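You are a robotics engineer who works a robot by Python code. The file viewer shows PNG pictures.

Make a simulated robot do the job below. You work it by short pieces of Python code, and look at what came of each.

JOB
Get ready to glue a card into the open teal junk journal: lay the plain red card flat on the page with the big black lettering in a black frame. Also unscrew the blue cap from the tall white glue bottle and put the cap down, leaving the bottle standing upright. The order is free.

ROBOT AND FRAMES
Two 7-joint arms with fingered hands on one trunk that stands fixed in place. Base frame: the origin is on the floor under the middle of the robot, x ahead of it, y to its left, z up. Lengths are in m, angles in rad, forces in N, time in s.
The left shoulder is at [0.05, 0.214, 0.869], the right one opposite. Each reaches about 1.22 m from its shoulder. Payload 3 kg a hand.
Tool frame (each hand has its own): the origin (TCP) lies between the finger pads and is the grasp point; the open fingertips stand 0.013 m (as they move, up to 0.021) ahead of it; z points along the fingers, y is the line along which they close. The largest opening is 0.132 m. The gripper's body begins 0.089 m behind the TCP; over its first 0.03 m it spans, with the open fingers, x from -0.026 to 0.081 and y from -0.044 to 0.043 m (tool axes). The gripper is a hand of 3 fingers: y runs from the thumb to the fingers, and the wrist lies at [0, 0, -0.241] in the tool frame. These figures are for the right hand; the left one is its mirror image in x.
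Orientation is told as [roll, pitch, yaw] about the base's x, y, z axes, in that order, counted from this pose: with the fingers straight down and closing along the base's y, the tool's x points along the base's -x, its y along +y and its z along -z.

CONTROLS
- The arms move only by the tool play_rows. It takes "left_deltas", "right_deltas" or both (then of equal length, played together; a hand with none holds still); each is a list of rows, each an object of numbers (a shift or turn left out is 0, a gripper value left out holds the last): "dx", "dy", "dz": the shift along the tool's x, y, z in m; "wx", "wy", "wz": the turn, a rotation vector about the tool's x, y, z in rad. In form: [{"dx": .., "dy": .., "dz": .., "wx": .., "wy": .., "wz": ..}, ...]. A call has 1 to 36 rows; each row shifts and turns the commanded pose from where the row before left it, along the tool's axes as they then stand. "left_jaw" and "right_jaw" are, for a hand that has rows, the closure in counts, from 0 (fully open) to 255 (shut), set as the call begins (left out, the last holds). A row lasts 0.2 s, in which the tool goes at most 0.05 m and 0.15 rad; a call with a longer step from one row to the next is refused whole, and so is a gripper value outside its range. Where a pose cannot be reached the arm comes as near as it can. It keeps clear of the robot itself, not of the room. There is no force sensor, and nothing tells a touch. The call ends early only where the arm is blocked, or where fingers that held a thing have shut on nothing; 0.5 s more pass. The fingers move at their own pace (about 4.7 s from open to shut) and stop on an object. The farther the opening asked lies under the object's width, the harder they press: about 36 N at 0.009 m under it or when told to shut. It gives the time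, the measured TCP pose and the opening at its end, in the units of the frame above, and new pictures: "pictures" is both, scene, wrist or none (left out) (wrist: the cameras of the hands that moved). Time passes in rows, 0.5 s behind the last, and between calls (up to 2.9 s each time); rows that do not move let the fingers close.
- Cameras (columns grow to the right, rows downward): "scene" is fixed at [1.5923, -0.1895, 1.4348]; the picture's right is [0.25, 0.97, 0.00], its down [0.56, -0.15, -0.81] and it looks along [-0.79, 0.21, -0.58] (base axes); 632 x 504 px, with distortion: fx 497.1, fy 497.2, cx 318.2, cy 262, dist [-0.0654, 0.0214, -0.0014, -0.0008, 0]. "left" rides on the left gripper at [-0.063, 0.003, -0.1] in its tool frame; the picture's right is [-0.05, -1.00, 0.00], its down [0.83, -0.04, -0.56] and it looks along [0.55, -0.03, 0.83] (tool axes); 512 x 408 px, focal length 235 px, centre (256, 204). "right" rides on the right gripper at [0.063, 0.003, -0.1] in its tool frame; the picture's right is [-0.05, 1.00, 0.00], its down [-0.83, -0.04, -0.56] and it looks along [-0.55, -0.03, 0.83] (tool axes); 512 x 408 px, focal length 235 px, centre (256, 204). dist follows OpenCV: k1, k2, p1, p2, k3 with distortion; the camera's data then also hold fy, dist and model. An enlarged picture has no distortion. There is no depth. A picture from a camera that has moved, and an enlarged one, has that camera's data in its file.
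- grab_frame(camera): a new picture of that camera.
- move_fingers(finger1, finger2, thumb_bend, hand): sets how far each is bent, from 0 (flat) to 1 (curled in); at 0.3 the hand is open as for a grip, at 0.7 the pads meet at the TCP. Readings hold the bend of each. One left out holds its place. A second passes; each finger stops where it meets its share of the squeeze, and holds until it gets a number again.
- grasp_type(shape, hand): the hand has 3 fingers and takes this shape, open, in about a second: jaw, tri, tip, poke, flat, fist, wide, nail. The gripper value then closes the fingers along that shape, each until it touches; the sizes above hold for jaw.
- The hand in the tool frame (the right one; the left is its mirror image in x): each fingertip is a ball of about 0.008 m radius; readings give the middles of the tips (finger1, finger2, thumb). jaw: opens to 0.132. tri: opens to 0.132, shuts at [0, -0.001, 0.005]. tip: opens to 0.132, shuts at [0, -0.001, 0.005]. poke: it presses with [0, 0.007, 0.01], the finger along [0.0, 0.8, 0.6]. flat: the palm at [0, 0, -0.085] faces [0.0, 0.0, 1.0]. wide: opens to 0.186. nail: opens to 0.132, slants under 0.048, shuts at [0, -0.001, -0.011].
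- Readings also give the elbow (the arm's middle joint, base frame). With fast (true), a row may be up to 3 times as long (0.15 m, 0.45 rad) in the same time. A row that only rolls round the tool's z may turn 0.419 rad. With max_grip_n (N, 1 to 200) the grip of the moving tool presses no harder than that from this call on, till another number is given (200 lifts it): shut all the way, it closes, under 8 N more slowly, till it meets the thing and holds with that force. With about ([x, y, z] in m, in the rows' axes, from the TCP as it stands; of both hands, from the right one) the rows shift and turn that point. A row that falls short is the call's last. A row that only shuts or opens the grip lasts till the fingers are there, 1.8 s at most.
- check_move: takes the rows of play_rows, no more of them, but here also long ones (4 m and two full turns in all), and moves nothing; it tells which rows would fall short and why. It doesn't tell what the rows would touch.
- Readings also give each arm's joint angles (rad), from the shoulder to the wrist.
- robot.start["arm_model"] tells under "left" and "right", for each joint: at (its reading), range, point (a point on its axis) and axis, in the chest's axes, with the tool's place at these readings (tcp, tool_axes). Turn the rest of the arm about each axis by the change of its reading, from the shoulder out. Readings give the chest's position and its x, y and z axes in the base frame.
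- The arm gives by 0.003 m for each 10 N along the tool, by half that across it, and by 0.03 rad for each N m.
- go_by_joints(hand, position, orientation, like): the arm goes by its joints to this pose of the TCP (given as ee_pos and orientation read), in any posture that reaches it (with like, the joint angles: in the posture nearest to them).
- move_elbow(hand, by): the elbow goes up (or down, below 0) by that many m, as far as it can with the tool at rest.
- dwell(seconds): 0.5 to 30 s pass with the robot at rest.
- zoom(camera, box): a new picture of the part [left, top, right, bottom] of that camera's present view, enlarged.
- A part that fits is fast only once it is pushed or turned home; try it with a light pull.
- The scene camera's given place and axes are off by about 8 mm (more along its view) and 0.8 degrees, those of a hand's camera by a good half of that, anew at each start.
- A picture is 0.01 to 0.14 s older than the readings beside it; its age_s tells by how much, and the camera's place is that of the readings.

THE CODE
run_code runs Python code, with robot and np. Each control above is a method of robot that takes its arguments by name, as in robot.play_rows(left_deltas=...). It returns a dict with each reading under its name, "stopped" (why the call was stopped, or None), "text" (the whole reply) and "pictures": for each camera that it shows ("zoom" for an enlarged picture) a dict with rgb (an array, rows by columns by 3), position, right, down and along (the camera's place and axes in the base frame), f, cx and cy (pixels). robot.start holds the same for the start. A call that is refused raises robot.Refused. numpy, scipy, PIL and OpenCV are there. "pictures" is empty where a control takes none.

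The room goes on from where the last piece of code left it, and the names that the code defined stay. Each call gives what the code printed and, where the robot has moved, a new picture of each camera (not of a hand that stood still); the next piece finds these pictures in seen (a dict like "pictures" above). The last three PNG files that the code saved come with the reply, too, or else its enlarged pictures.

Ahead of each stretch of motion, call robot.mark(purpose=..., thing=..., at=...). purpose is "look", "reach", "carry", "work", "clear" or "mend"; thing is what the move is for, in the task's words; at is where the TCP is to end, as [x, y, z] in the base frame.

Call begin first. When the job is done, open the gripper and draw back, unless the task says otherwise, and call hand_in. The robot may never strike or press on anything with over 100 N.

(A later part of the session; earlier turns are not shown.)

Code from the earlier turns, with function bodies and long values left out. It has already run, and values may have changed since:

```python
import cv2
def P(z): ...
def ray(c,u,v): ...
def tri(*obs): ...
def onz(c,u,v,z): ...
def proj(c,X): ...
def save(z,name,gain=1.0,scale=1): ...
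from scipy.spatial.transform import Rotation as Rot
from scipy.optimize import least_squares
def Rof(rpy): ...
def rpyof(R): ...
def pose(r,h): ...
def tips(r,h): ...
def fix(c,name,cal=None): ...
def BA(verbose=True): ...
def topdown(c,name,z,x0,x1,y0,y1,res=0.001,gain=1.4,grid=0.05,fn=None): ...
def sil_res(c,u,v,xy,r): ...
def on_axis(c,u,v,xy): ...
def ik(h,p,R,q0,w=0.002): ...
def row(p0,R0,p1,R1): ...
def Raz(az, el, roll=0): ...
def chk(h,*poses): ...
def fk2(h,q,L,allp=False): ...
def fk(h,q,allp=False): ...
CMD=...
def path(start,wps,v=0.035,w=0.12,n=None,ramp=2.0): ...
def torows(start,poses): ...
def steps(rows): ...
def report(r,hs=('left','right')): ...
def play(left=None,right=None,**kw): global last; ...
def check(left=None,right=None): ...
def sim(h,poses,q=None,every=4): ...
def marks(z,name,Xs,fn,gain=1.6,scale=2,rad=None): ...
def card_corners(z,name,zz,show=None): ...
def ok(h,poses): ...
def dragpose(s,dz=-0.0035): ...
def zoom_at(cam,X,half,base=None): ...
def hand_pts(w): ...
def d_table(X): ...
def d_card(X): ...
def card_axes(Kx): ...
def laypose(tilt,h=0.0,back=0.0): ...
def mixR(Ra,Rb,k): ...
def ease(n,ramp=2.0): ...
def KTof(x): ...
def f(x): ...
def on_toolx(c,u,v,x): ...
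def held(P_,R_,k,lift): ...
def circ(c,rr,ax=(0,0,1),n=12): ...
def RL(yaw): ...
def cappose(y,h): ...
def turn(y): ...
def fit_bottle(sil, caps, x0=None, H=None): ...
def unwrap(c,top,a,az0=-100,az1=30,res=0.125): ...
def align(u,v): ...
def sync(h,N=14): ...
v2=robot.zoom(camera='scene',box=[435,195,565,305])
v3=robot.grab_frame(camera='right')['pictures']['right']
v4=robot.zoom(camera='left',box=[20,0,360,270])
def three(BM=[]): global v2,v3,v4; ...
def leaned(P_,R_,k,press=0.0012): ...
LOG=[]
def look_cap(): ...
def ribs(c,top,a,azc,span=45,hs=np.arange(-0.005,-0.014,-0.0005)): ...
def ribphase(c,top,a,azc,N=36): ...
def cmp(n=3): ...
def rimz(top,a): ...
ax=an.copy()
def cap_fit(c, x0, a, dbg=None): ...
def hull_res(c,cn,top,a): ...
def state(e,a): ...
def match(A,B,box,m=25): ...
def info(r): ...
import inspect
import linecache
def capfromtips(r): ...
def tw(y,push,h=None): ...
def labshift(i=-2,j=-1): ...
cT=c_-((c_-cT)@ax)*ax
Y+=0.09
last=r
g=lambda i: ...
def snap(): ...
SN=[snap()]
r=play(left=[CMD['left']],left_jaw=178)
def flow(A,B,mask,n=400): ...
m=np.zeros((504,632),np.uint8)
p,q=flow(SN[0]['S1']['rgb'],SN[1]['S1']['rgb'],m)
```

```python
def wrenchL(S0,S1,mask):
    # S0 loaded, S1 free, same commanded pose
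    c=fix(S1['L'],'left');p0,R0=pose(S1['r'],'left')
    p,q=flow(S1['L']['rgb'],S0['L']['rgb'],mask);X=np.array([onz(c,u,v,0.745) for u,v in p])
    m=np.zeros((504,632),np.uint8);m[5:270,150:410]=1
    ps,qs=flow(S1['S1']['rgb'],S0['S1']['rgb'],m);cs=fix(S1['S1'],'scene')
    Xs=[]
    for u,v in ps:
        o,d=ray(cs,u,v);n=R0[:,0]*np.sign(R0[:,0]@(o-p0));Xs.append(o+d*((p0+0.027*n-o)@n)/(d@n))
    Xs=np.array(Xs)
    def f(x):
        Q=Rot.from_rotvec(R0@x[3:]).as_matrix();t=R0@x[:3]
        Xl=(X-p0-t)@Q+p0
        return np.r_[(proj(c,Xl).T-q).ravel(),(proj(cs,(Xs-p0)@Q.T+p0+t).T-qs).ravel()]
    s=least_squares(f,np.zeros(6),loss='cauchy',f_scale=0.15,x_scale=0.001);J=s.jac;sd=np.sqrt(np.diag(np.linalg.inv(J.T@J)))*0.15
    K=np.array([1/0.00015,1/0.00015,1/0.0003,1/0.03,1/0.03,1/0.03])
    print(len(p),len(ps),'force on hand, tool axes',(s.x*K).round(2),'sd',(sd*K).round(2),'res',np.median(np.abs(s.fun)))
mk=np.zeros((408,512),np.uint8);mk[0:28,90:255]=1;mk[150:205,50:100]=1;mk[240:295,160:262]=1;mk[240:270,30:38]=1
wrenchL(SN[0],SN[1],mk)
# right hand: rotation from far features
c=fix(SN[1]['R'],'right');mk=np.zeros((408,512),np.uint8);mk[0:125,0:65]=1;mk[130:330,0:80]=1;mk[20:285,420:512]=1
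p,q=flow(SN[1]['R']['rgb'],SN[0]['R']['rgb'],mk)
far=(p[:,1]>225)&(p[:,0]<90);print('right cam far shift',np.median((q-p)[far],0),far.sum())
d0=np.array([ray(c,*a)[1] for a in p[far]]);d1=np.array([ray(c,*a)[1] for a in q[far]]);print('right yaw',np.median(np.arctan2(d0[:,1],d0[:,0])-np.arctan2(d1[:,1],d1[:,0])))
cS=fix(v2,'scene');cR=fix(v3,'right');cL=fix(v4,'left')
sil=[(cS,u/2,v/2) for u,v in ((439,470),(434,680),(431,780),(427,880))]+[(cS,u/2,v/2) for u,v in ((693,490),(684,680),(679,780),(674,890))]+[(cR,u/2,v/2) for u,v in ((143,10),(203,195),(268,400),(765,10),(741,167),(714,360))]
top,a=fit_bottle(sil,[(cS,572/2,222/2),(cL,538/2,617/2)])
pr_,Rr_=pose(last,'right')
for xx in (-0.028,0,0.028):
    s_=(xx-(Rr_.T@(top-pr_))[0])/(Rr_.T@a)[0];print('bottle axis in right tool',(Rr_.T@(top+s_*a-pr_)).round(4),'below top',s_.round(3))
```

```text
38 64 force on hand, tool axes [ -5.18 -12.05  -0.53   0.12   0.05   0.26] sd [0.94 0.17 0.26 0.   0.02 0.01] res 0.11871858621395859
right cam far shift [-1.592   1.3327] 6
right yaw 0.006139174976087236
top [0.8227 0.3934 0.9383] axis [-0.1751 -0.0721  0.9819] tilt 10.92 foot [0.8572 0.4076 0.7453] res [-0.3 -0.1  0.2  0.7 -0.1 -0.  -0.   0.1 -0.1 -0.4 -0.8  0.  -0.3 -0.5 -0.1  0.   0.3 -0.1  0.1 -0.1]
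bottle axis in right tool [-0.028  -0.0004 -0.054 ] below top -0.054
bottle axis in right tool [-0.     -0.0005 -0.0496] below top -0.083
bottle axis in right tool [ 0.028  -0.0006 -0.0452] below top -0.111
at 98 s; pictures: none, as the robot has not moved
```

```python
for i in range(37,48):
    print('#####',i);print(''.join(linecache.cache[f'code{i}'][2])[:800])
w=zoom_at('scene',top-[0,0,0.012],42);save({'rgb':P(w)['rgb'][150:400,190:450]},'a.png',1.9,4.5)
w=robot.zoom(camera='left',box=[210,150,306,240]);save(P(w),'b.png',2.0,2.4)
```

```text
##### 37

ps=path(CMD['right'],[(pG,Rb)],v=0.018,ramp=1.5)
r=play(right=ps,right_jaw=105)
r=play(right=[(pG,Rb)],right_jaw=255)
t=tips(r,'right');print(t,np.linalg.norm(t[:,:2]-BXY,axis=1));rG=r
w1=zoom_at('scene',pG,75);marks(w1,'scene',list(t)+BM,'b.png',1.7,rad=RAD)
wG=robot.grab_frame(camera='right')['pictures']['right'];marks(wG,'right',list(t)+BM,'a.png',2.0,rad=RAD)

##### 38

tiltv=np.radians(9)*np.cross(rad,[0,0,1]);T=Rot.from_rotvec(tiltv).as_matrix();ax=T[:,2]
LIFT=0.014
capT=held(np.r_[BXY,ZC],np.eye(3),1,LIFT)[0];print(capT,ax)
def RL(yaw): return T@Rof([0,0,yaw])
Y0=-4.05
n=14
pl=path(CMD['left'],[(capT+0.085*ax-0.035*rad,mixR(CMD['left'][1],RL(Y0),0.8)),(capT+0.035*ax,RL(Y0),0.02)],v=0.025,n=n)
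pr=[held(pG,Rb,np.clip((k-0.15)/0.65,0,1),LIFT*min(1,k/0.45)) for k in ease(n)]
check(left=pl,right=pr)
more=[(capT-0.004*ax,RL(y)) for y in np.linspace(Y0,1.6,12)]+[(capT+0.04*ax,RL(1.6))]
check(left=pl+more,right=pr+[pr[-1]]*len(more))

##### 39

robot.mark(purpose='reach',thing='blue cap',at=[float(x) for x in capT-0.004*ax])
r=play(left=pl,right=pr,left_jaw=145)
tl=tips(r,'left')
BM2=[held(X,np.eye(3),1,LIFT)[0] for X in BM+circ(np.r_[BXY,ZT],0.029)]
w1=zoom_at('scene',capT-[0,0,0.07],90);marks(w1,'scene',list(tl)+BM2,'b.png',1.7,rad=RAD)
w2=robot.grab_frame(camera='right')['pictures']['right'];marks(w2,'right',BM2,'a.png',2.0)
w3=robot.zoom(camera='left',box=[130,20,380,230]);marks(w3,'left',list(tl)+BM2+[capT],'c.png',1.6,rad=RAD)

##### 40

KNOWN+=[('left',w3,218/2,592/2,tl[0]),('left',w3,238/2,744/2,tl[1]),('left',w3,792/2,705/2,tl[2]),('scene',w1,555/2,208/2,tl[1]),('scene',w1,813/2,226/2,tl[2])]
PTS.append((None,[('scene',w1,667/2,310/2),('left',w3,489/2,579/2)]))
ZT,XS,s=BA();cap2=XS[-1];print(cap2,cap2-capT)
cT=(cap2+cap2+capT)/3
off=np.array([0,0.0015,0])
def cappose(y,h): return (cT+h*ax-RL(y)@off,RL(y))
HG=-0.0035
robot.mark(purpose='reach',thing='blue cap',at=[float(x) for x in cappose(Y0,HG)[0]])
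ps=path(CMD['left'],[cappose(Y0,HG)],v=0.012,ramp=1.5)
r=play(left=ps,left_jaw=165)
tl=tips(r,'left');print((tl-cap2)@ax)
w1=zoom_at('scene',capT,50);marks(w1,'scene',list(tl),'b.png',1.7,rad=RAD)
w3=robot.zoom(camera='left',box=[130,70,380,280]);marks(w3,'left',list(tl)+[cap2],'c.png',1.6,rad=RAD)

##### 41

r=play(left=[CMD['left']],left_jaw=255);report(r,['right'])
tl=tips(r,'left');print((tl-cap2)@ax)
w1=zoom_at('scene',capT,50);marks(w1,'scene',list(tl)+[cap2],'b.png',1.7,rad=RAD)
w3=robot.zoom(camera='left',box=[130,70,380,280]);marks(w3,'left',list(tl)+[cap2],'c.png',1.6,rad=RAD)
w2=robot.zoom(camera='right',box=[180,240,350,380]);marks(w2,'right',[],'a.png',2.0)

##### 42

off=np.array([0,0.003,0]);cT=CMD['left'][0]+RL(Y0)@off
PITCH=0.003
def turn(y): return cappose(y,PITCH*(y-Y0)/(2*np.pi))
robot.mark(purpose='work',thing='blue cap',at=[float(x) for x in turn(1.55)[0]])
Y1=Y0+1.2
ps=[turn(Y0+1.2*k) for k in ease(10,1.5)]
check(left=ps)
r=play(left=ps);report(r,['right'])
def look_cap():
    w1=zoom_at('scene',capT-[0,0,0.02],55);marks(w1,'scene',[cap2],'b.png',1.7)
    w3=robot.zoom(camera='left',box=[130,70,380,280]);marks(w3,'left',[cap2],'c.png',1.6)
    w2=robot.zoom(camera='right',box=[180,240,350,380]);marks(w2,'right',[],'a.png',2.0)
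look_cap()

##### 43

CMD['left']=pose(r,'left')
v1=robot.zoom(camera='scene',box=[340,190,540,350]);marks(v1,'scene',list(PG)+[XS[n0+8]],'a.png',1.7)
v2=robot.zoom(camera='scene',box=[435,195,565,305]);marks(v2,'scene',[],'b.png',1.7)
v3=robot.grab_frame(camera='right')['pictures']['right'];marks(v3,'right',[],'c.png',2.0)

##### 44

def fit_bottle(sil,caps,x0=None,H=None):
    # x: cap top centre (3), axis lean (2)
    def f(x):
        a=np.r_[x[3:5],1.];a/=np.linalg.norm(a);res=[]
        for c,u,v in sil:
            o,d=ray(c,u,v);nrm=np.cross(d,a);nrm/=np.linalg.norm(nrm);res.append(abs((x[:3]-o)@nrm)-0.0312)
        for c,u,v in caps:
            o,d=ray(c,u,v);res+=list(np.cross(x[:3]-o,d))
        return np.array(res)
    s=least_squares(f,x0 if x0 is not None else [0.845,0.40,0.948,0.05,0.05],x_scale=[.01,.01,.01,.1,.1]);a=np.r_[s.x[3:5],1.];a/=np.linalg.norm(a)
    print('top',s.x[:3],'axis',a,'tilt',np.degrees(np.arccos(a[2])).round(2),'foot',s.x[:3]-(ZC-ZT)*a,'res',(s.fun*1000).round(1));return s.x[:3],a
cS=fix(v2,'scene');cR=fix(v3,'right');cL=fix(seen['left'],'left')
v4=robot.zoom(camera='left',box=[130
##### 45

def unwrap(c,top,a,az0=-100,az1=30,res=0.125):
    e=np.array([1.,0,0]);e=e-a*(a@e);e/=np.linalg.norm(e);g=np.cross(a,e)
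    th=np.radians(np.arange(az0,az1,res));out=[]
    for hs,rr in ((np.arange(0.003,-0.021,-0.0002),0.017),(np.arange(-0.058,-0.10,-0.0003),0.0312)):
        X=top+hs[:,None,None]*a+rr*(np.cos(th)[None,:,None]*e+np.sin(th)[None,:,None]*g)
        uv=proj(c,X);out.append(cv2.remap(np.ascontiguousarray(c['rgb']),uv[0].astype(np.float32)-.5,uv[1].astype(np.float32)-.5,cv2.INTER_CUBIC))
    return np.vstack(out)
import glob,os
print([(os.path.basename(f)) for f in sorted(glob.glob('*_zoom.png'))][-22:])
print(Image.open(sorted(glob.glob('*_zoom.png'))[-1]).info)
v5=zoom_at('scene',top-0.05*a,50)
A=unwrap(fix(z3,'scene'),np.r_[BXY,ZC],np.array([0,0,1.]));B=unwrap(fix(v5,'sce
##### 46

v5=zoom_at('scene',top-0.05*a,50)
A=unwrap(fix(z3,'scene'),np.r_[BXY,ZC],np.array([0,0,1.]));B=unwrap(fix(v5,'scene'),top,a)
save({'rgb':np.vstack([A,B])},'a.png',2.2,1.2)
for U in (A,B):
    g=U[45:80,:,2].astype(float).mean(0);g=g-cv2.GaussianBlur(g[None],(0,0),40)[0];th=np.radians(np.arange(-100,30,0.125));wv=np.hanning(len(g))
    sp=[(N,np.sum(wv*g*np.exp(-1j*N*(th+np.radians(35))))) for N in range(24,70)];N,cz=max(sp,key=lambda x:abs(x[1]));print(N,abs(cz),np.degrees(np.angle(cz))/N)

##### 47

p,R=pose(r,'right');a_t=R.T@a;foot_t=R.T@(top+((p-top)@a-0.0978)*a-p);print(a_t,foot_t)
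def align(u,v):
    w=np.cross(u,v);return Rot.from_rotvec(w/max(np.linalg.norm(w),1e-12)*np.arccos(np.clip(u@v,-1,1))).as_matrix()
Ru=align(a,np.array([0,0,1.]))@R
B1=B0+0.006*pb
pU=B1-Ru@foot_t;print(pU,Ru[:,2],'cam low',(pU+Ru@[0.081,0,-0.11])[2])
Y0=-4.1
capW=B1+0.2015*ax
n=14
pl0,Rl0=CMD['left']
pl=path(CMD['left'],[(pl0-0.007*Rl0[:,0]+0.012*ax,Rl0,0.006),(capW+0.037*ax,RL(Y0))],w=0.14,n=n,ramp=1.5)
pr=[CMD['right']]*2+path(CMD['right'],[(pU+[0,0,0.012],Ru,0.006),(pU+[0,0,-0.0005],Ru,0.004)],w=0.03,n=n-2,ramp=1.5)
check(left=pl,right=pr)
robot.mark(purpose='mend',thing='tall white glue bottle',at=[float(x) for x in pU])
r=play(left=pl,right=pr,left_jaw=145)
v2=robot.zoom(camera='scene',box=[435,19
at 98 s; pictures: a.png, b.png
```

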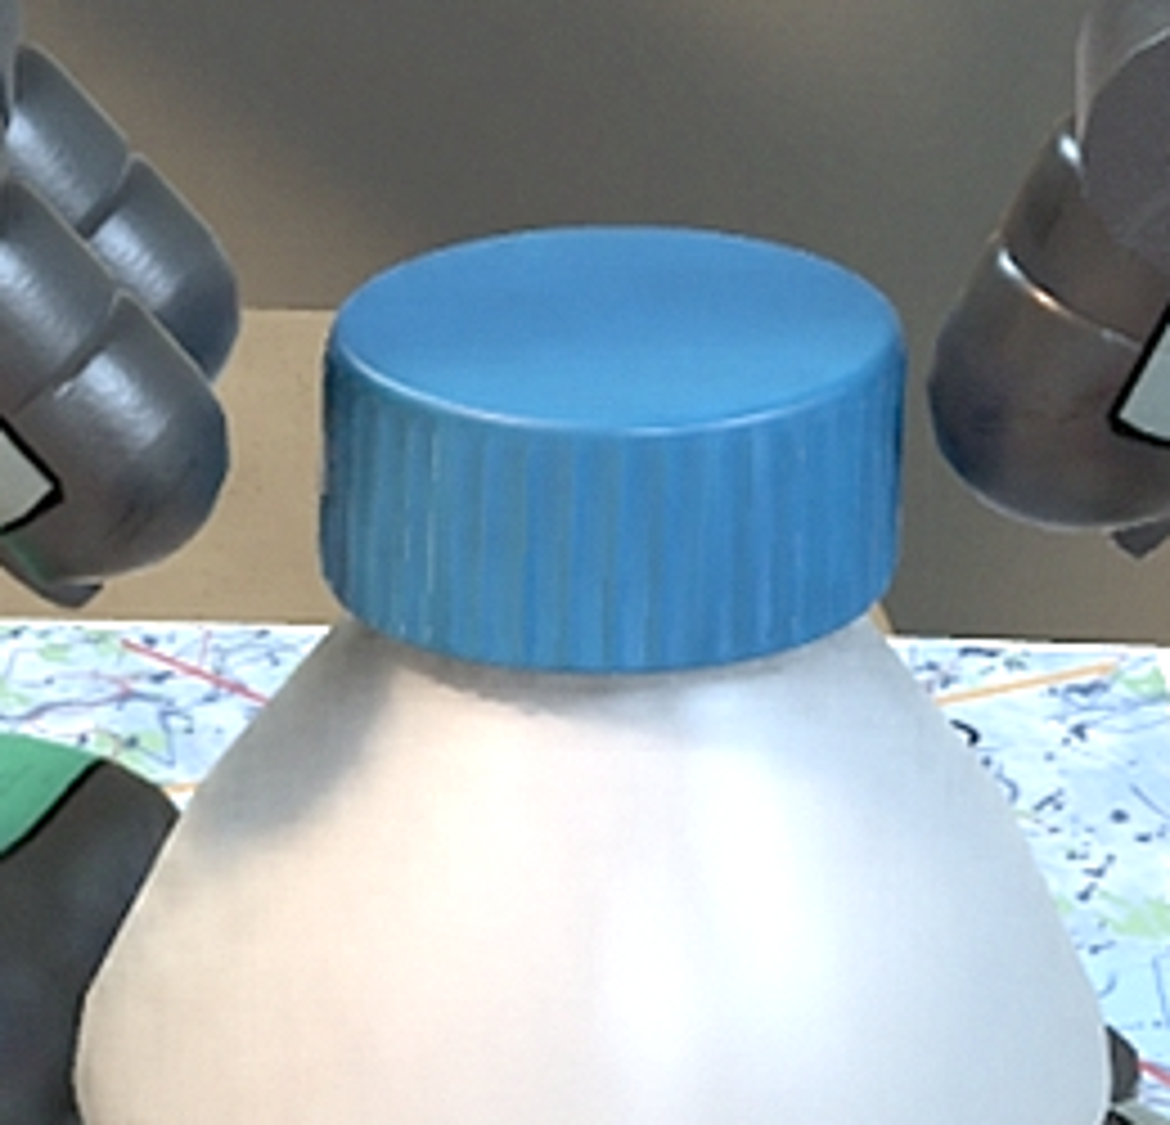

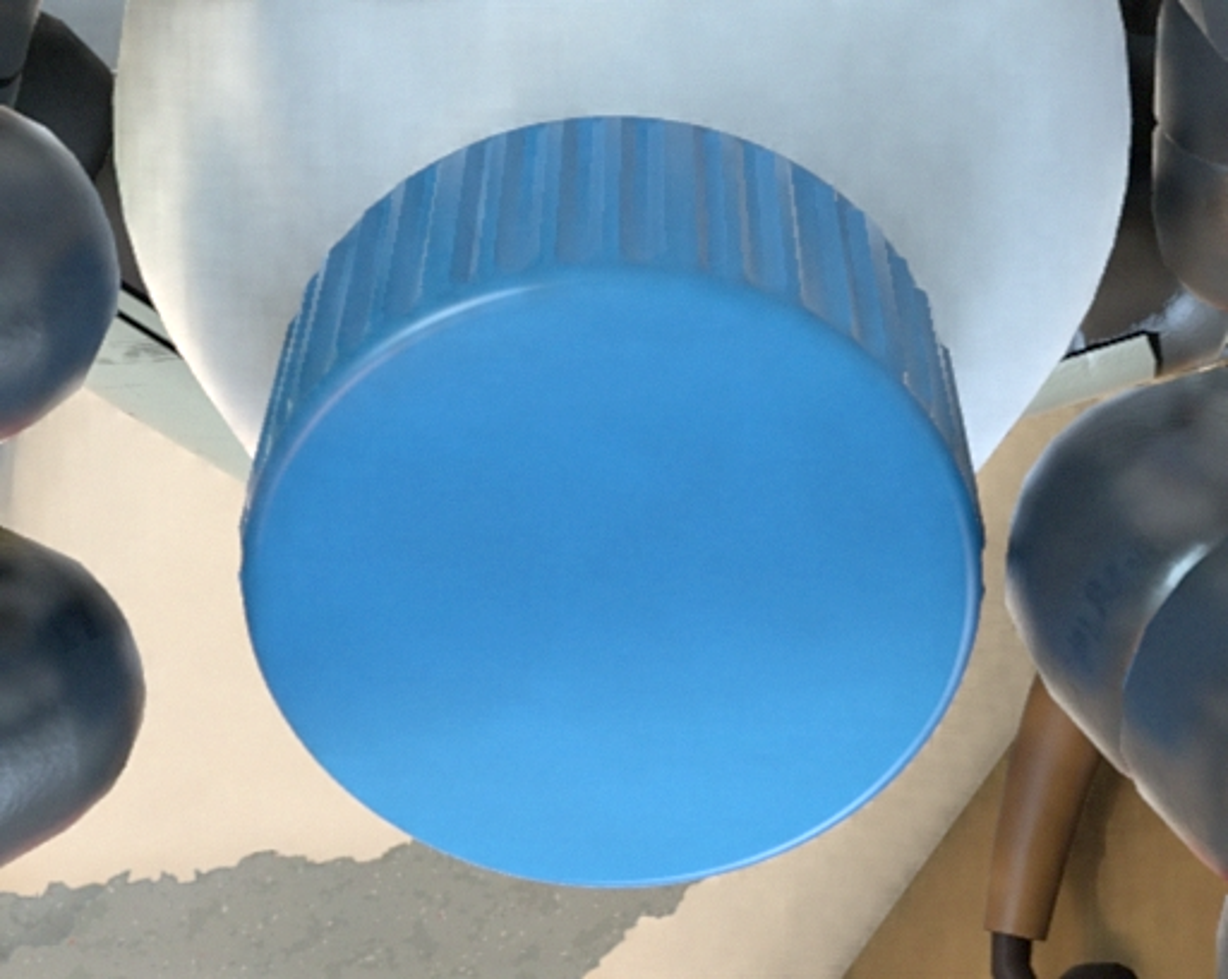

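```python
def capm(w3):
    im=cv2.GaussianBlur(P(w3)['rgb'].astype(np.float32),(0,0),1.0);bl=(im[...,2]-im[...,0])/(im.sum(-1)+30)
    m=cv2.resize(bl,None,fx=4,fy=4,interpolation=cv2.INTER_LINEAR)>0.13
    cn=(max(cv2.findContours(m.astype(np.uint8),cv2.RETR_EXTERNAL,cv2.CHAIN_APPROX_NONE)[0],key=cv2.contourArea)[:,0]+.5)/4
    o=[]
    for sel in (cn[:,1]<cn[:,1].min()+14,cn[:,1]>cn[:,1].max()-14):
        k=np.polyfit(cn[sel,0],cn[sel,1],2);u=-k[1]/2/k[0];o.append((u,np.polyval(k,u)))
    return np.array(o)
ref_=capm(LOG[12][2])
def capxyz(w3):
    o=capm(w3);ds=(o[:,1].mean()-ref_[:,1].mean())/8.3;dd=117*((ref_[1,1]-ref_[0,1])/(o[1,1]-o[0,1])-1)
    return np.array([-0.15+0.83*ds+0.55*dd,4.9-(o[:,0].mean()-ref_[:,0].mean())/8.3-0.04*ds-0.03*dd,-1.0-0.55*ds+0.83*dd])
for e in LOG: print(e[0]['time_s'],capxyz(e[2]).round(1),capfromtips(e[0]))
w3=robot.zoom(camera='left',box=[185,140,310,240]);cx_=capxyz(w3);print('now',cx_)
pc,Rc=CMD['left'];cT=pc+Rc@cx_/1000;print(cT)
an=np.array([-0.168,-0.069,0]);an[2]=np.sqrt(1-an@an);T=align(np.array([0,0,1.]),an);ax=an.copy()
off=np.array([-0.0018,0.0025,0]);HG=-0.001
print(cappose(Y,HG)[0]-pc);check(left=[cappose(Y,HG)])
```

```text
73.1 [1.6 1.5 2. ] [-2.6  2.8 21.8]
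74.7 [ 5.4 -1.7  9.7] [-2.8  2.  22.4]
75.4 [ 5.  -1.7  9.5] [-2.8  2.  22.4]
75.9 [ 2.4 -1.8  9.3] [-4.5  1.5 22.3]
76.4 [ 2.1 -1.9  9.2] [-4.8  1.4 22.3]
82.7 [ 9.  -2.  27.9] [ 0.3  1.6 17.3]
84.8 [ 8.7 -1.8 25.4] [-0.2  2.2 21.6]
86.1 [ 8.1 -2.3 23.1] [-0.9  2.4 21.1]
87.0 [ 4.4 -0.6 21.2] [-3.5  4.3 21.4]
88.4 [ 10.8 -11.6  33.9] [ 0.6  1.3 20.3]
90.2 [ 9.6 -3.4 27.4] [-0.8  3.  22. ]
92.0 [ 0.5  2.5 -0.3] [ 0.2  0.9 29.3]
93.8 [-0.2  4.9 -1. ] [-0.3  5.  21.6]
94.8 [10.1 -4.  15.9] [ 2.   0.5 22. ]
95.5 [10.4 -0.9 15.4] [ 2.5  4.1 21.5]
96.5 [10.8 -1.3 15.7] [ 2.7  3.4 21.6]
now [ 9.4841 -5.7734 15.3373]
[0.8349 0.3929 0.9254]
[ 0.0163  0.0017 -0.0139]
[(1, np.float64(0.0215), np.float64(0.017))]
every row is in reach
left fingertips at the last pose, as now bent (base frame): [[0.813, 0.377, 0.914], [0.834, 0.364, 0.917], [0.854, 0.418, 0.925]]
at 98 s; pictures: scene, 381_zoom.png
```

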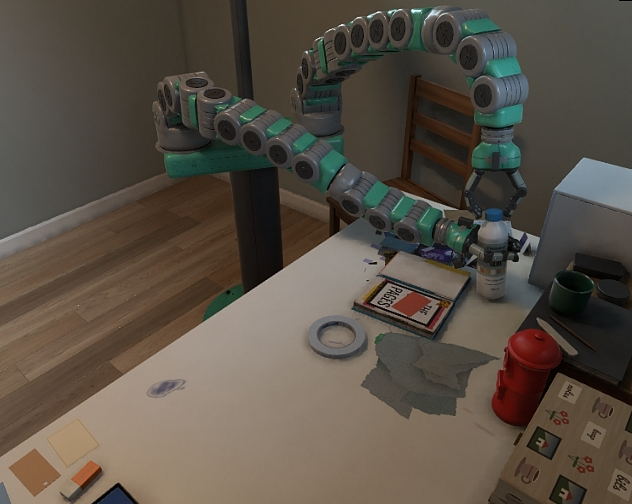

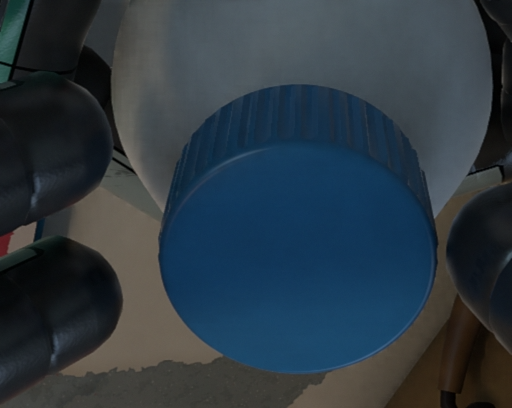

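```python
def capm(w3,thr=0.21):
    im=cv2.GaussianBlur(P(w3)['rgb'].astype(np.float32),(0,0),1.0);bl=(im[...,2]-im[...,0])/(im.sum(-1)+30)
    m=cv2.resize(bl,None,fx=4,fy=4,interpolation=cv2.INTER_LINEAR)>thr
    cn=(max(cv2.findContours(m.astype(np.uint8),cv2.RETR_EXTERNAL,cv2.CHAIN_APPROX_NONE)[0],key=cv2.contourArea)[:,0]+.5)/4
    o=[]
    for sel in (cn[:,1]<cn[:,1].min()+14,cn[:,1]>cn[:,1].max()-14):
        k=np.polyfit(cn[sel,0],cn[sel,1],2);u=-k[1]/2/k[0];o.append((u,np.polyval(k,u)))
    return np.array(o)
ref_=capm(LOG[12][2])
for e in LOG: print(e[0]['time_s'],capm(e[2]).ravel().round(1),capxyz(e[2]).round(1),capfromtips(e[0]))
cx_=capxyz(w3);print('now',cx_)
pc,Rc=CMD['left'];cT=pc+Rc@cx_/1000;print(cT,top)
print(cappose(Y,HG)[0]-pc);check(left=[cappose(Y,HG)])
```

```text
73.1 [266.2  78.8 215.9 396.1] [2.  1.7 2.7] [-2.6  2.8 21.8]
74.7 [262.2  79.6 266.5 378.1] [ 5.4 -1.3  9.6] [-2.8  2.  22.4]
75.4 [260.9  75.5 266.4 376.4] [ 4.5 -1.1  9. ] [-2.8  2.  22.4]
75.9 [265.6  56.3 266.9 361.8] [ 1.8 -1.3  8.5] [-4.5  1.5 22.3]
76.4 [264.7  55.9 268.  360.2] [ 2.  -1.3  9. ] [-4.8  1.4 22.3]
82.7 [272.9  40.1 270.9 301.6] [ 9.6 -2.4 28.6] [ 0.3  1.6 17.3]
84.8 [268.1  46.8 267.5 314.2] [ 8.8 -1.9 25.3] [-0.2  2.2 21.6]
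86.1 [271.6  51.3 272.9 323.1] [ 8.2 -2.4 22.9] [-0.9  2.4 21.1]
87.0 [257.8  29.3 260.2 309.5] [ 4.1 -0.6 20.6] [-3.5  4.3 21.4]
88.4 [266.4  30.2 251.3 283.8] [10.8 -0.9 33.4] [ 0.6  1.3 20.3]
90.2 [282.6  45.7 282.5 310.6] [ 9.3 -3.7 26.6] [-0.8  3.  22. ]
92.0 [279.3  77.4 189.  404.2] [ 0.4  2.7 -0.4] [ 0.2  0.9 29.3]
93.8 [247.9  74.9 183.8 403.9] [-0.2  4.9 -1. ] [-0.3  5.  21.6]
94.8 [278.6  89.7 283.8 373.2] [ 9.4 -3.5 15.1] [ 2.   0.5 22. ]
95.5 [254.   93.4 258.  378.3] [ 9.5 -0.5 14.3] [ 2.5  4.1 21.5]
96.5 [258.2  95.3 261.  379.2] [ 9.9 -0.9 14.6] [ 2.7  3.4 21.6]
now [ 8.8056 -5.2321 14.5358]
[0.834  0.3928 0.9261] [0.8227 0.3934 0.9383]
[ 0.0153  0.0016 -0.0132]
[(1, np.float64(0.0203), np.float64(0.017))]
every row is in reach
left fingertips at the last pose, as now bent (base frame): [[0.812, 0.377, 0.915], [0.833, 0.364, 0.918], [0.853, 0.418, 0.926]]
at 98 s; pictures: scene
```

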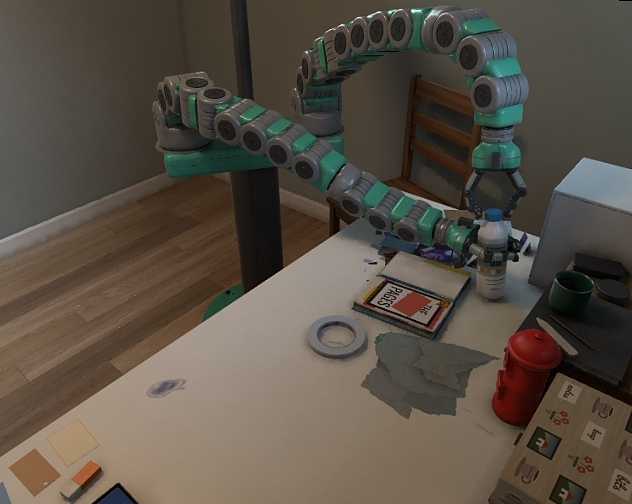

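```python
def capm(w3,thr=0.15):
    im=cv2.GaussianBlur(P(w3)['rgb'].astype(np.float32),(0,0),1.0);bl=(im[...,2]-im[...,0])/(im.sum(-1)+30)
    core=cv2.morphologyEx((bl>thr).astype(np.uint8),cv2.MORPH_CLOSE,np.ones((7,7),np.uint8))
    core=cv2.dilate(cv2.morphologyEx(core,cv2.MORPH_OPEN,cv2.getStructuringElement(cv2.MORPH_ELLIPSE,(81,81))),np.ones((7,7),np.uint8))
    m=cv2.resize(bl*core,None,fx=4,fy=4,interpolation=cv2.INTER_LINEAR)>thr
    cn=(max(cv2.findContours(m.astype(np.uint8),cv2.RETR_EXTERNAL,cv2.CHAIN_APPROX_NONE)[0],key=cv2.contourArea)[:,0]+.5)/4
    o=[]
    for sel in (cn[:,1]<cn[:,1].min()+10,cn[:,1]>cn[:,1].max()-10):
        k=np.polyfit(cn[sel,0],cn[sel,1],2);u=-k[1]/2/k[0];o.append((u,np.polyval(k,u)))
    return np.array(o)
ref_=capm(LOG[13][2])
def capxyz(w3):
    o=capm(w3);ds=(o[:,1].mean()-ref_[:,1].mean())/8.3;dd=117*((ref_[1,1]-ref_[0,1])/(o[1,1]-o[0,1])-1)
    return np.array([2.1+0.83*ds+0.55*dd,0.6-(o[:,0].mean()-ref_[:,0].mean())/8.3-0.04*ds-0.03*dd,-1.0-0.55*ds+0.83*dd])
for e in LOG: print(e[0]['time_s'],capm(e[2]).ravel().round(1),capxyz(e[2]).round(1),capfromtips(e[0]))
cx_=capxyz(w3);print('now',cx_)
pc,Rc=CMD['left'];cT=pc+Rc@cx_/1000;print(cT,top)
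print(cappose(Y,HG)[0]-pc);check(left=[cappose(Y,HG)])
```

```text
73.1 [267.6  73.  262.8 376.8] [-2.  3. -6.] [-2.6  2.8 21.8]
74.7 [264.8  74.4 267.1 378.7] [-2.   2.9 -6.3] [-2.8  2.  22.4]
75.4 [265.2  71.9 266.6 377.1] [-2.4  2.9 -6.4] [-2.8  2.  22.4]
75.9 [268.   53.4 267.3 362.7] [-4.8  2.8 -6.5] [-4.5  1.5 22.3]
76.4 [268.9  51.3 268.3 361. ] [-5.1  2.7 -6.5] [-4.8  1.4 22.3]
82.7 [272.   33.8 267.3 301.9] [ 0.4  2.3 10. ] [ 0.3  1.6 17.3]
84.8 [268.6  41.2 269.1 315.6] [-0.2  2.4  6.9] [-0.2  2.2 21.6]
86.1 [272.4  45.6 272.7 323.7] [-0.4  2.   5.1] [-0.9  2.4 21.1]
87.0 [262.7  24.5 263.7 311.1] [-4.1  3.3  3.3] [-3.5  4.3 21.4]
88.4 [265.2  24.  265.6 286. ] [ 0.7  2.8 13.2] [ 0.6  1.3 20.3]
90.2 [281.9  40.2 282.3 311.2] [0.4 0.8 8.3] [-0.8  3.  22. ]
92.0 [278.4  72.6 278.7 368.2] [-0.8  1.3 -3.2] [ 0.2  0.9 29.3]
93.8 [245.   69.7 244.8 357.5] [ 0.2  5.3 -0.2] [-0.3  5.  21.6]
94.8 [282.3  87.  284.  373.9] [ 2.1  0.6 -1. ] [ 2.   0.5 22. ]
95.5 [255.3  91.5 258.5 379. ] [ 2.4  3.8 -1.5] [ 2.5  4.1 21.5]
96.5 [259.4  93.5 261.6 379.9] [ 2.8  3.3 -1.2] [ 2.7  3.4 21.6]
now [ 1.5691 -1.1503 -1.5126]
[0.8233 0.3923 0.9407] [0.8227 0.3934 0.9383]
[0.0047 0.0012 0.0014]
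[(1, np.float64(0.005), np.float64(0.017))]
every row is in reach
left fingertips at the last pose, as now bent (base frame): [[0.802, 0.376, 0.93], [0.822, 0.364, 0.932], [0.842, 0.418, 0.941]]
at 98 s; pictures: scene
```

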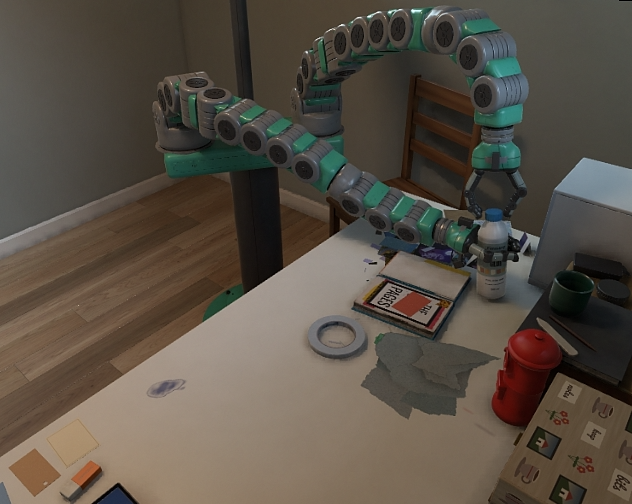

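```python
HG=-0.0012;off=np.array([-0.0016,0.0027,0])
robot.mark(purpose='mend',thing='blue cap',at=[float(x) for x in cappose(Y,HG)[0]])
r=play(left=[cappose(Y,HG)]*5,left_jaw=255);report(r,['right']);info(r)
look_cap();print(capxyz(LOG[-1][2]).round(1),capfromtips(r),state(LOG[-1],ax)[:2]);SN.append(snap())
```

```text
t 100.1 stopped None
left pos [0.8266 0.3934 0.9395] err mm [ 0.3 -0.4 -0.6] rot err [-0.     0.001 -0.003] w 0.0256 bend [0.62, 0.64, 0.62]
  tips [[-0.0127, 0.0217, 0.0047], [0.012, 0.0179, 0.0048], [0.0003, -0.0201, 0.0036]] q [0.058, 0.367, 0.103, 0.086, -0.117, 0.503, -2.405] elbow [0.5352, 0.31, 1.2487]
t 100.1 stopped None
right pos [0.8761 0.4296 0.8583] err mm [ 0.4 -0.2  1.3] rot err [-0.006  0.002  0.003] w 0.0143 bend [0.73, 0.74, 0.66]
  tips [[0.0119, 0.0019, 0.0012], [-0.0117, 0.0014, -0.0014], [-0.0002, -0.0089, -0.0008]] q [-0.284, 0.578, -0.262, 0.08, 0.314, -0.173, -1.977] elbow [0.4926, 0.0907, 0.9447]
TCP over cap -0.0018 axial N -2.0 err tool [0.4 0.2 0.6] twist Nm 0.12 tilt [-0.001 -0.001  0.003]
[-2.6  2.5 -1.1] [-3.1  2.  21.9] (array([0.8249, 0.3926, 0.9397]), np.float64(3.4121431591673517))
at 100 s; pictures: scene, right, left, b.png, c.png
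```

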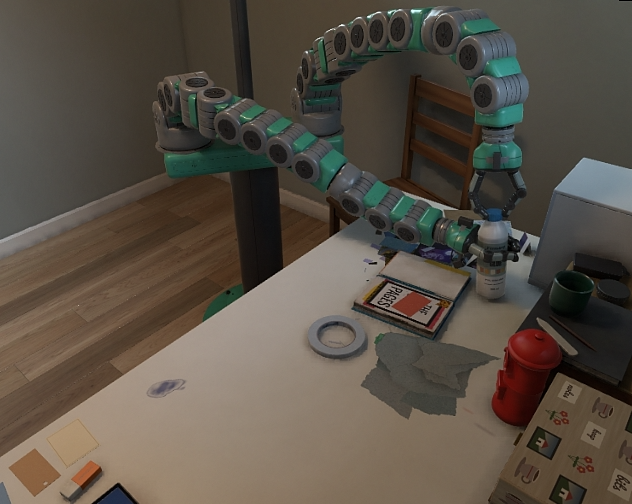

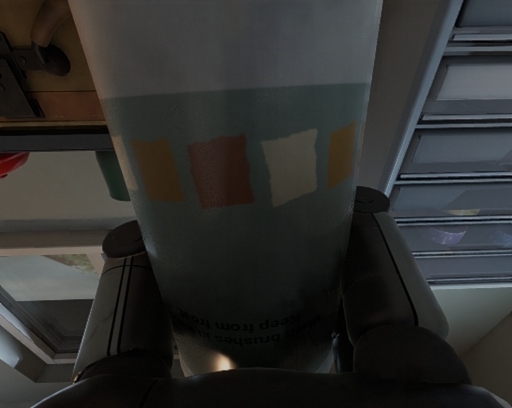

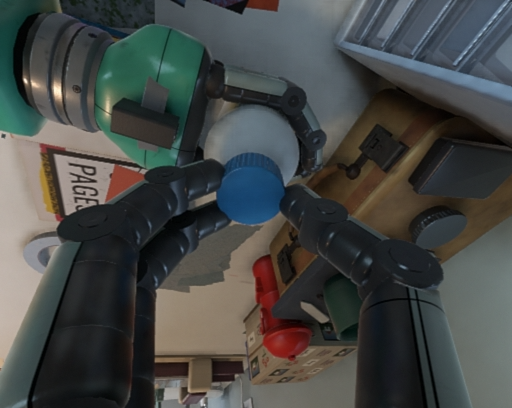

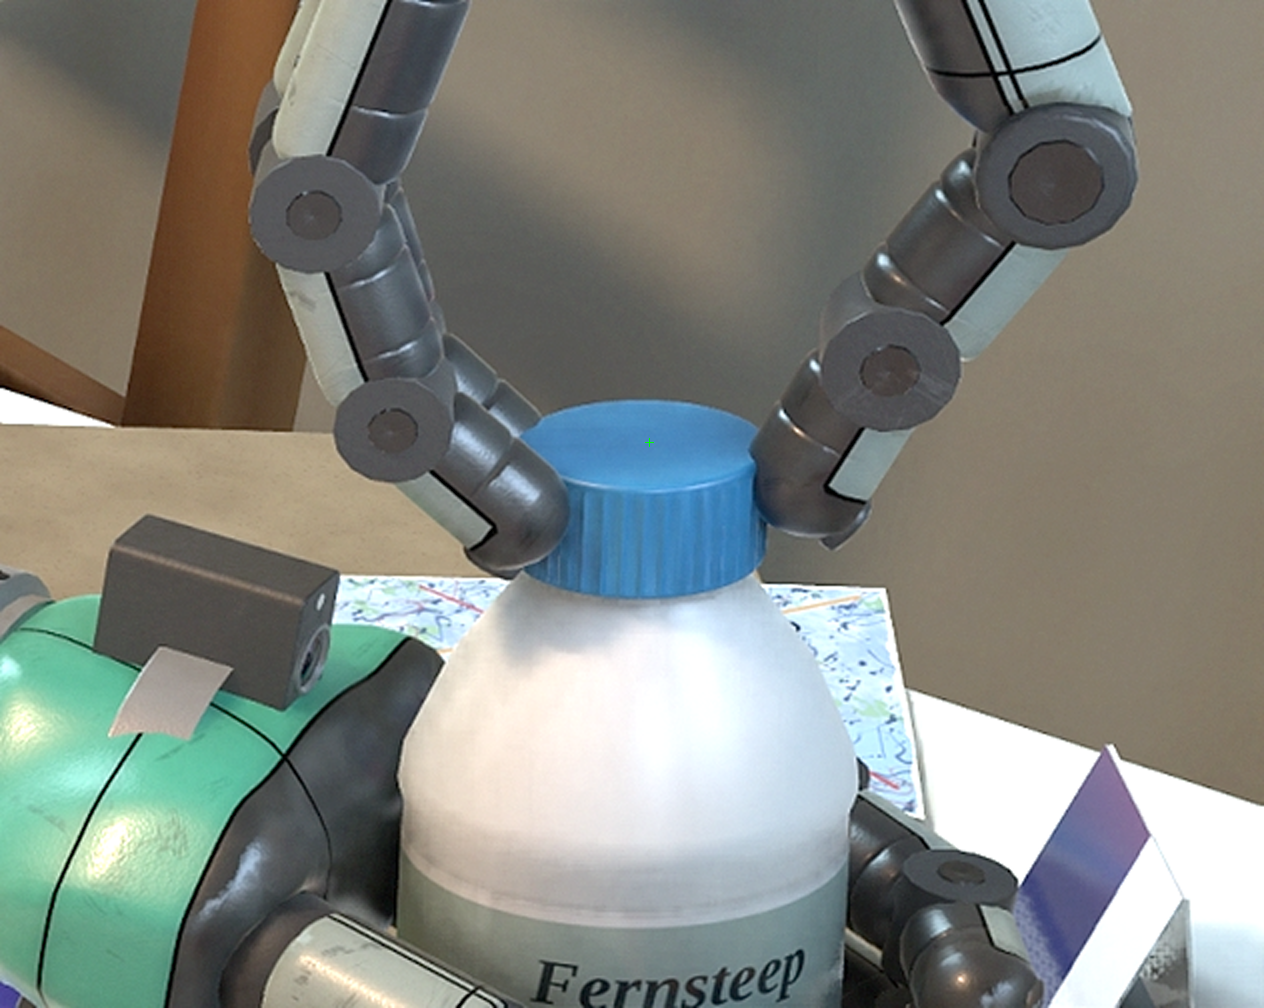

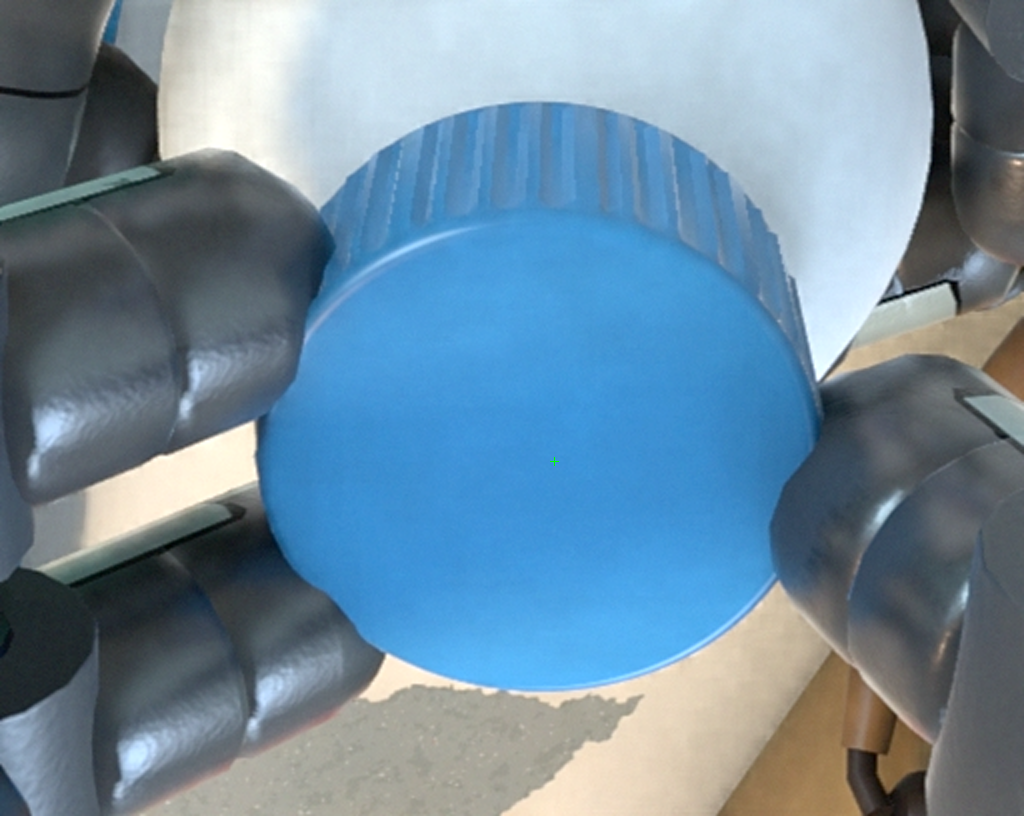

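```python
robot.mark(purpose='work',thing='blue cap',at=[float(x) for x in cappose(1.55,HG)[0]])
off=np.array([-0.0006,0.0025,0])
r=play(left=[cappose(Y+0.43,HG),cappose(Y+0.86,HG)],fast=True);Y+=0.86;report(r,['right']);info(r)
look_cap();print(capxyz(LOG[-1][2]).round(1),capfromtips(r),state(LOG[-1],ax)[:2]);SN.append(snap());labshift();cmp(2)
```

```text
t 101.0 stopped None
left pos [0.8222 0.3954 0.9391] err mm [-1.2  0.4 -0.5] rot err [-0.005  0.006 -0.008] w 0.0235 bend [0.67, 0.61, 0.62]
  tips [[-0.0121, 0.0134, 0.0034], [0.0115, 0.0223, 0.0057], [0.0, -0.02, 0.0032]] q [-0.099, 0.374, 0.204, 0.065, -0.19, 0.517, -1.6] elbow [0.5369, 0.303, 1.2412]
t 101.0 stopped None
right pos [0.877  0.4307 0.8587] err mm [1.3 0.9 1.7] rot err [-0.005  0.013  0.014] w 0.014 bend [0.74, 0.74, 0.66]
  tips [[0.0118, 0.002, 0.0006], [-0.0117, 0.0014, -0.0014], [-0.0002, -0.0089, -0.0008]] q [-0.269, 0.581, -0.267, 0.072, 0.298, -0.162, -1.969] elbow [0.4922, 0.09, 0.9433]
TCP over cap -0.0016 axial N -1.0 err tool [-1.1 -0.7  0.4] twist Nm 0.24 tilt [-0.004 -0.007  0.007]
[7.6 1.4 0.8] [ 5.9  1.4 21.7] (array([0.8298, 0.3951, 0.9408]), np.float64(3.0040989197692647))
label [8.3 8.3] sil [9.8 0.6] [ 0.1 -0.1]
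at 101 s; pictures: scene, right, left, c.png, a.png, b.png
```

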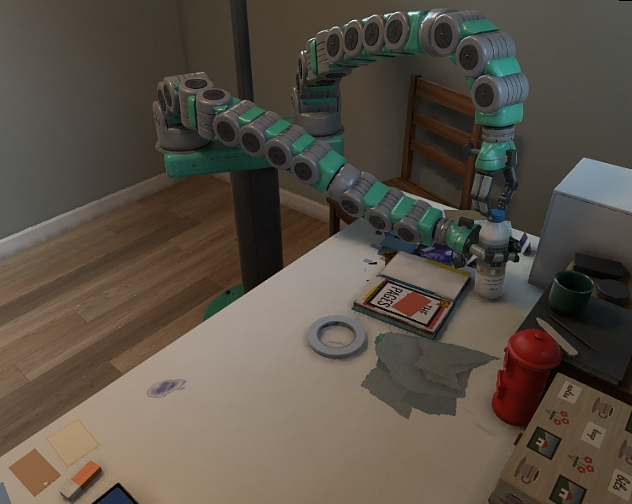

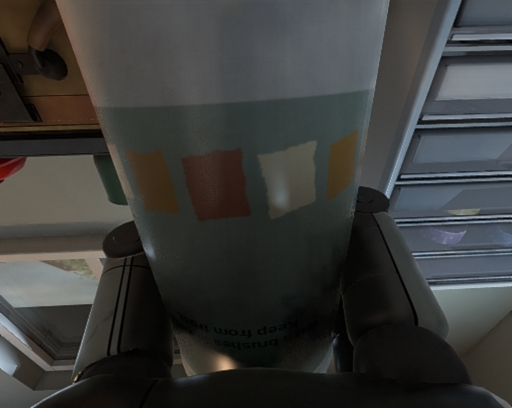

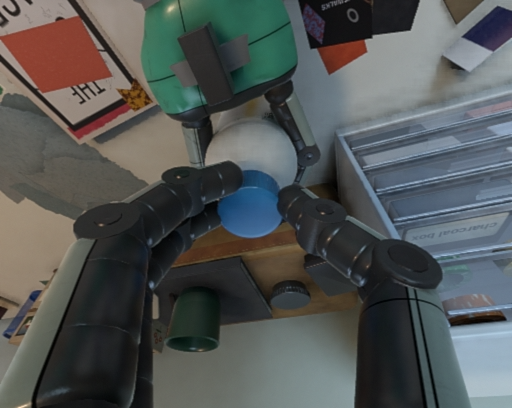

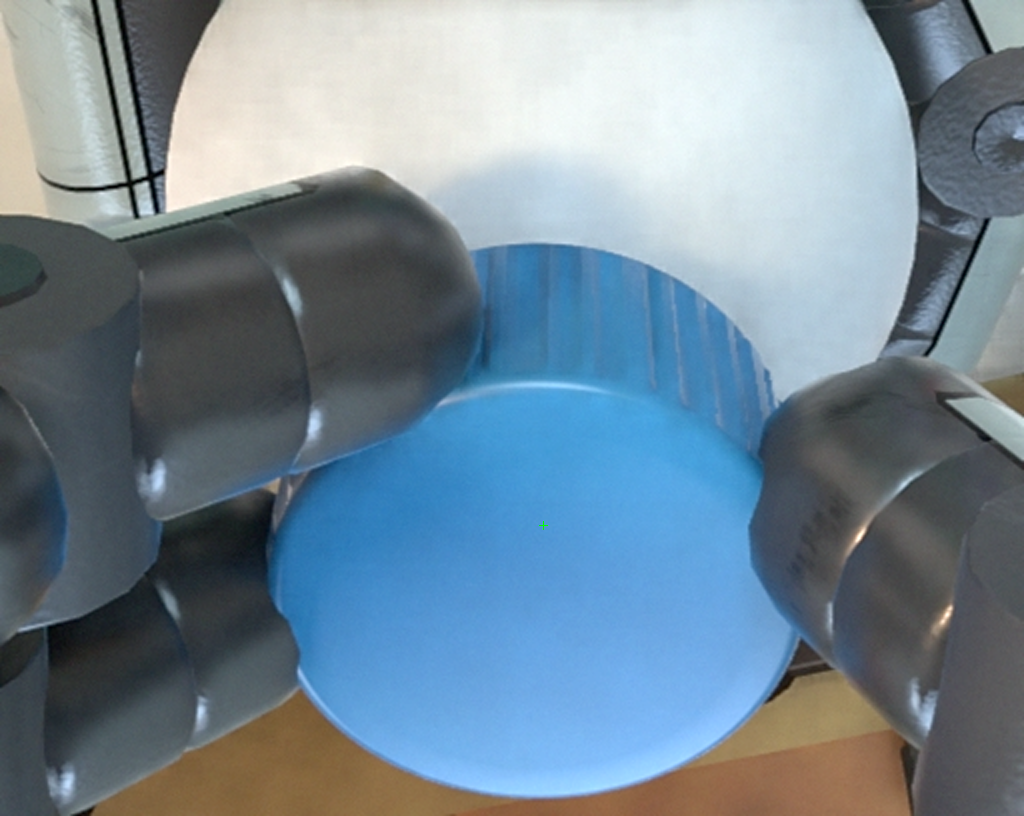

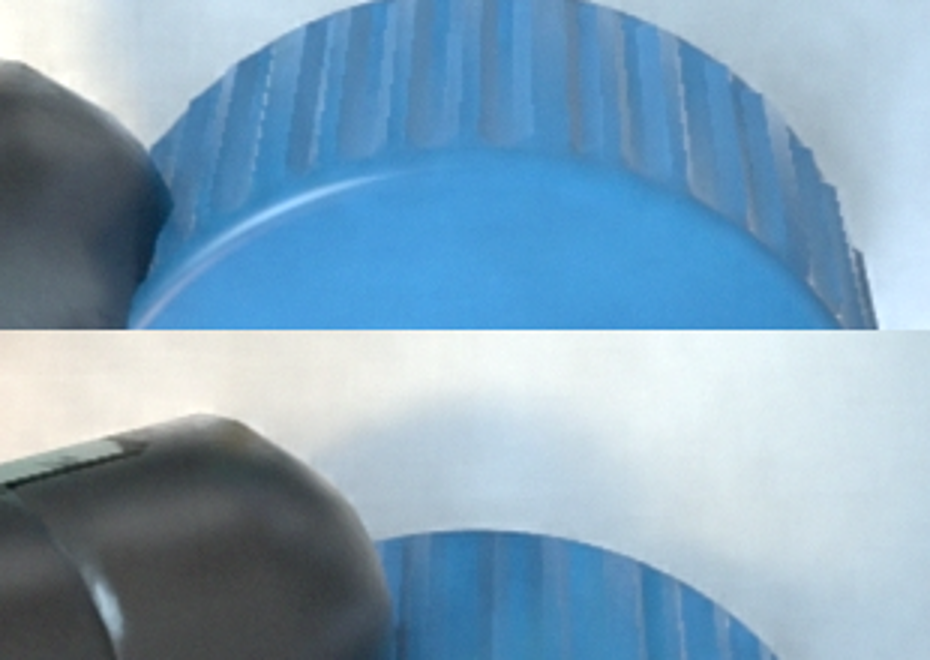

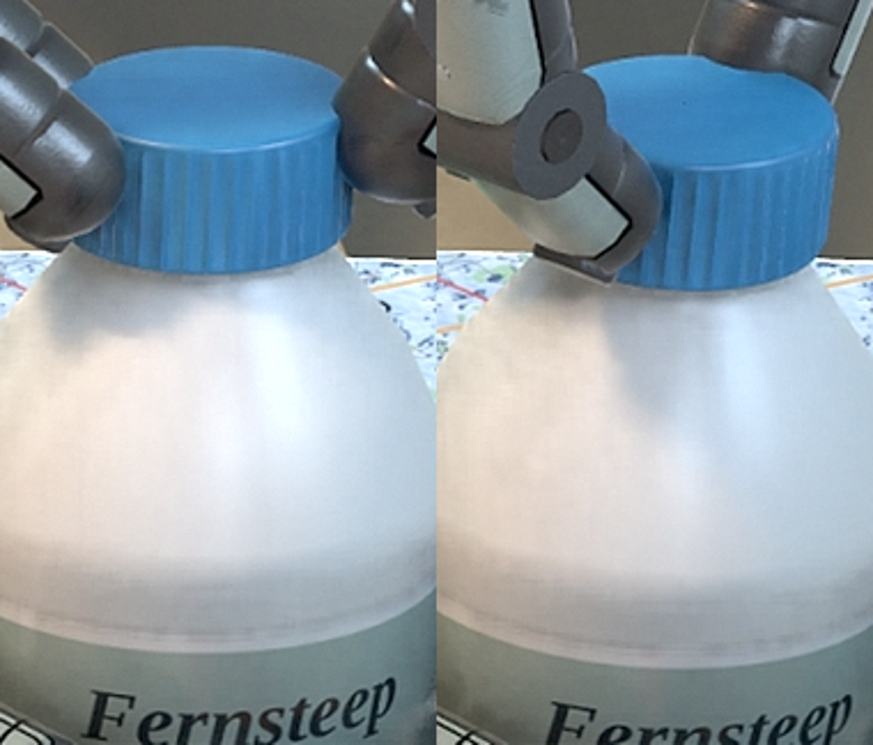

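```python
robot.mark(purpose='mend',thing='blue cap',at=[float(x) for x in CMD['left'][0]])
r=play(left=[CMD['left']],left_jaw=178);report(r,['right']);info(r)
SN.append(snap());look_cap();print(capxyz(LOG[-1][2]).round(1),state(LOG[-1],ax)[:2])
mk=np.zeros((408,512),np.uint8);mk[3:195,3:135]=1;mk[3:80,303:509]=1
wrenchL(SN[-2],SN[-1],mk)
def yawR(S0,S1):
    c=fix(S1['R'],'right');mk=np.zeros((408,512),np.uint8);mk[228:345,0:75]=1
    p,q=flow(S1['R']['rgb'],S0['R']['rgb'],mk)
    d0=np.array([ray(c,*a)[1] for a in p]);d1=np.array([ray(c,*a)[1] for a in q]);print(len(p),'right yaw',np.median(np.arctan2(d0[:,1],d0[:,0])-np.arctan2(d1[:,1],d1[:,0])),'el',np.median(d0[:,2]-d1[:,2]))
yawR(SN[-2],SN[-1])
```

```text
t 102.5 stopped None
left pos [0.8243 0.3949 0.9404] err mm [ 0.9 -0.1  0.8] rot err [-0.001  0.001 -0.004] w 0.0392 bend [0.57, 0.58, 0.58]
  tips [[-0.0115, 0.0293, 0.0064], [0.0121, 0.0278, 0.0046], [0.0004, -0.0285, 0.0043]] q [-0.099, 0.374, 0.204, 0.063, -0.19, 0.518, -1.595] elbow [0.5363, 0.3029, 1.2376]
t 102.5 stopped None
right pos [0.8749 0.4282 0.8583] err mm [-0.8 -1.6  1.3] rot err [-0.011  0.008 -0.002] w 0.0141 bend [0.74, 0.74, 0.66]
  tips [[0.0118, 0.002, 0.0006], [-0.0117, 0.0014, -0.0014], [-0.0002, -0.0089, -0.0008]] q [-0.283, 0.574, -0.262, 0.084, 0.318, -0.173, -1.976] elbow [0.4923, 0.0911, 0.949]
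TCP over cap -0.0006 axial N 2.0 err tool [ 1.   0.3 -0.6] twist Nm 0.14 tilt [-0.002 -0.001  0.004]
[1.5 1.5 0.8] (array([0.8254, 0.3961, 0.9396]), np.float64(-0.6917045346301365))
63 85 force on hand, tool axes [-13.11  -4.71   3.68  -0.13  -0.13   0.15] sd [0.28 0.31 0.11 0.01 0.01 0.01] res 0.09568608083060326
19 right yaw 0.010297914593575097 el -0.0063002002583317784
at 102 s; pictures: scene, right, left, b.png, c.png
```

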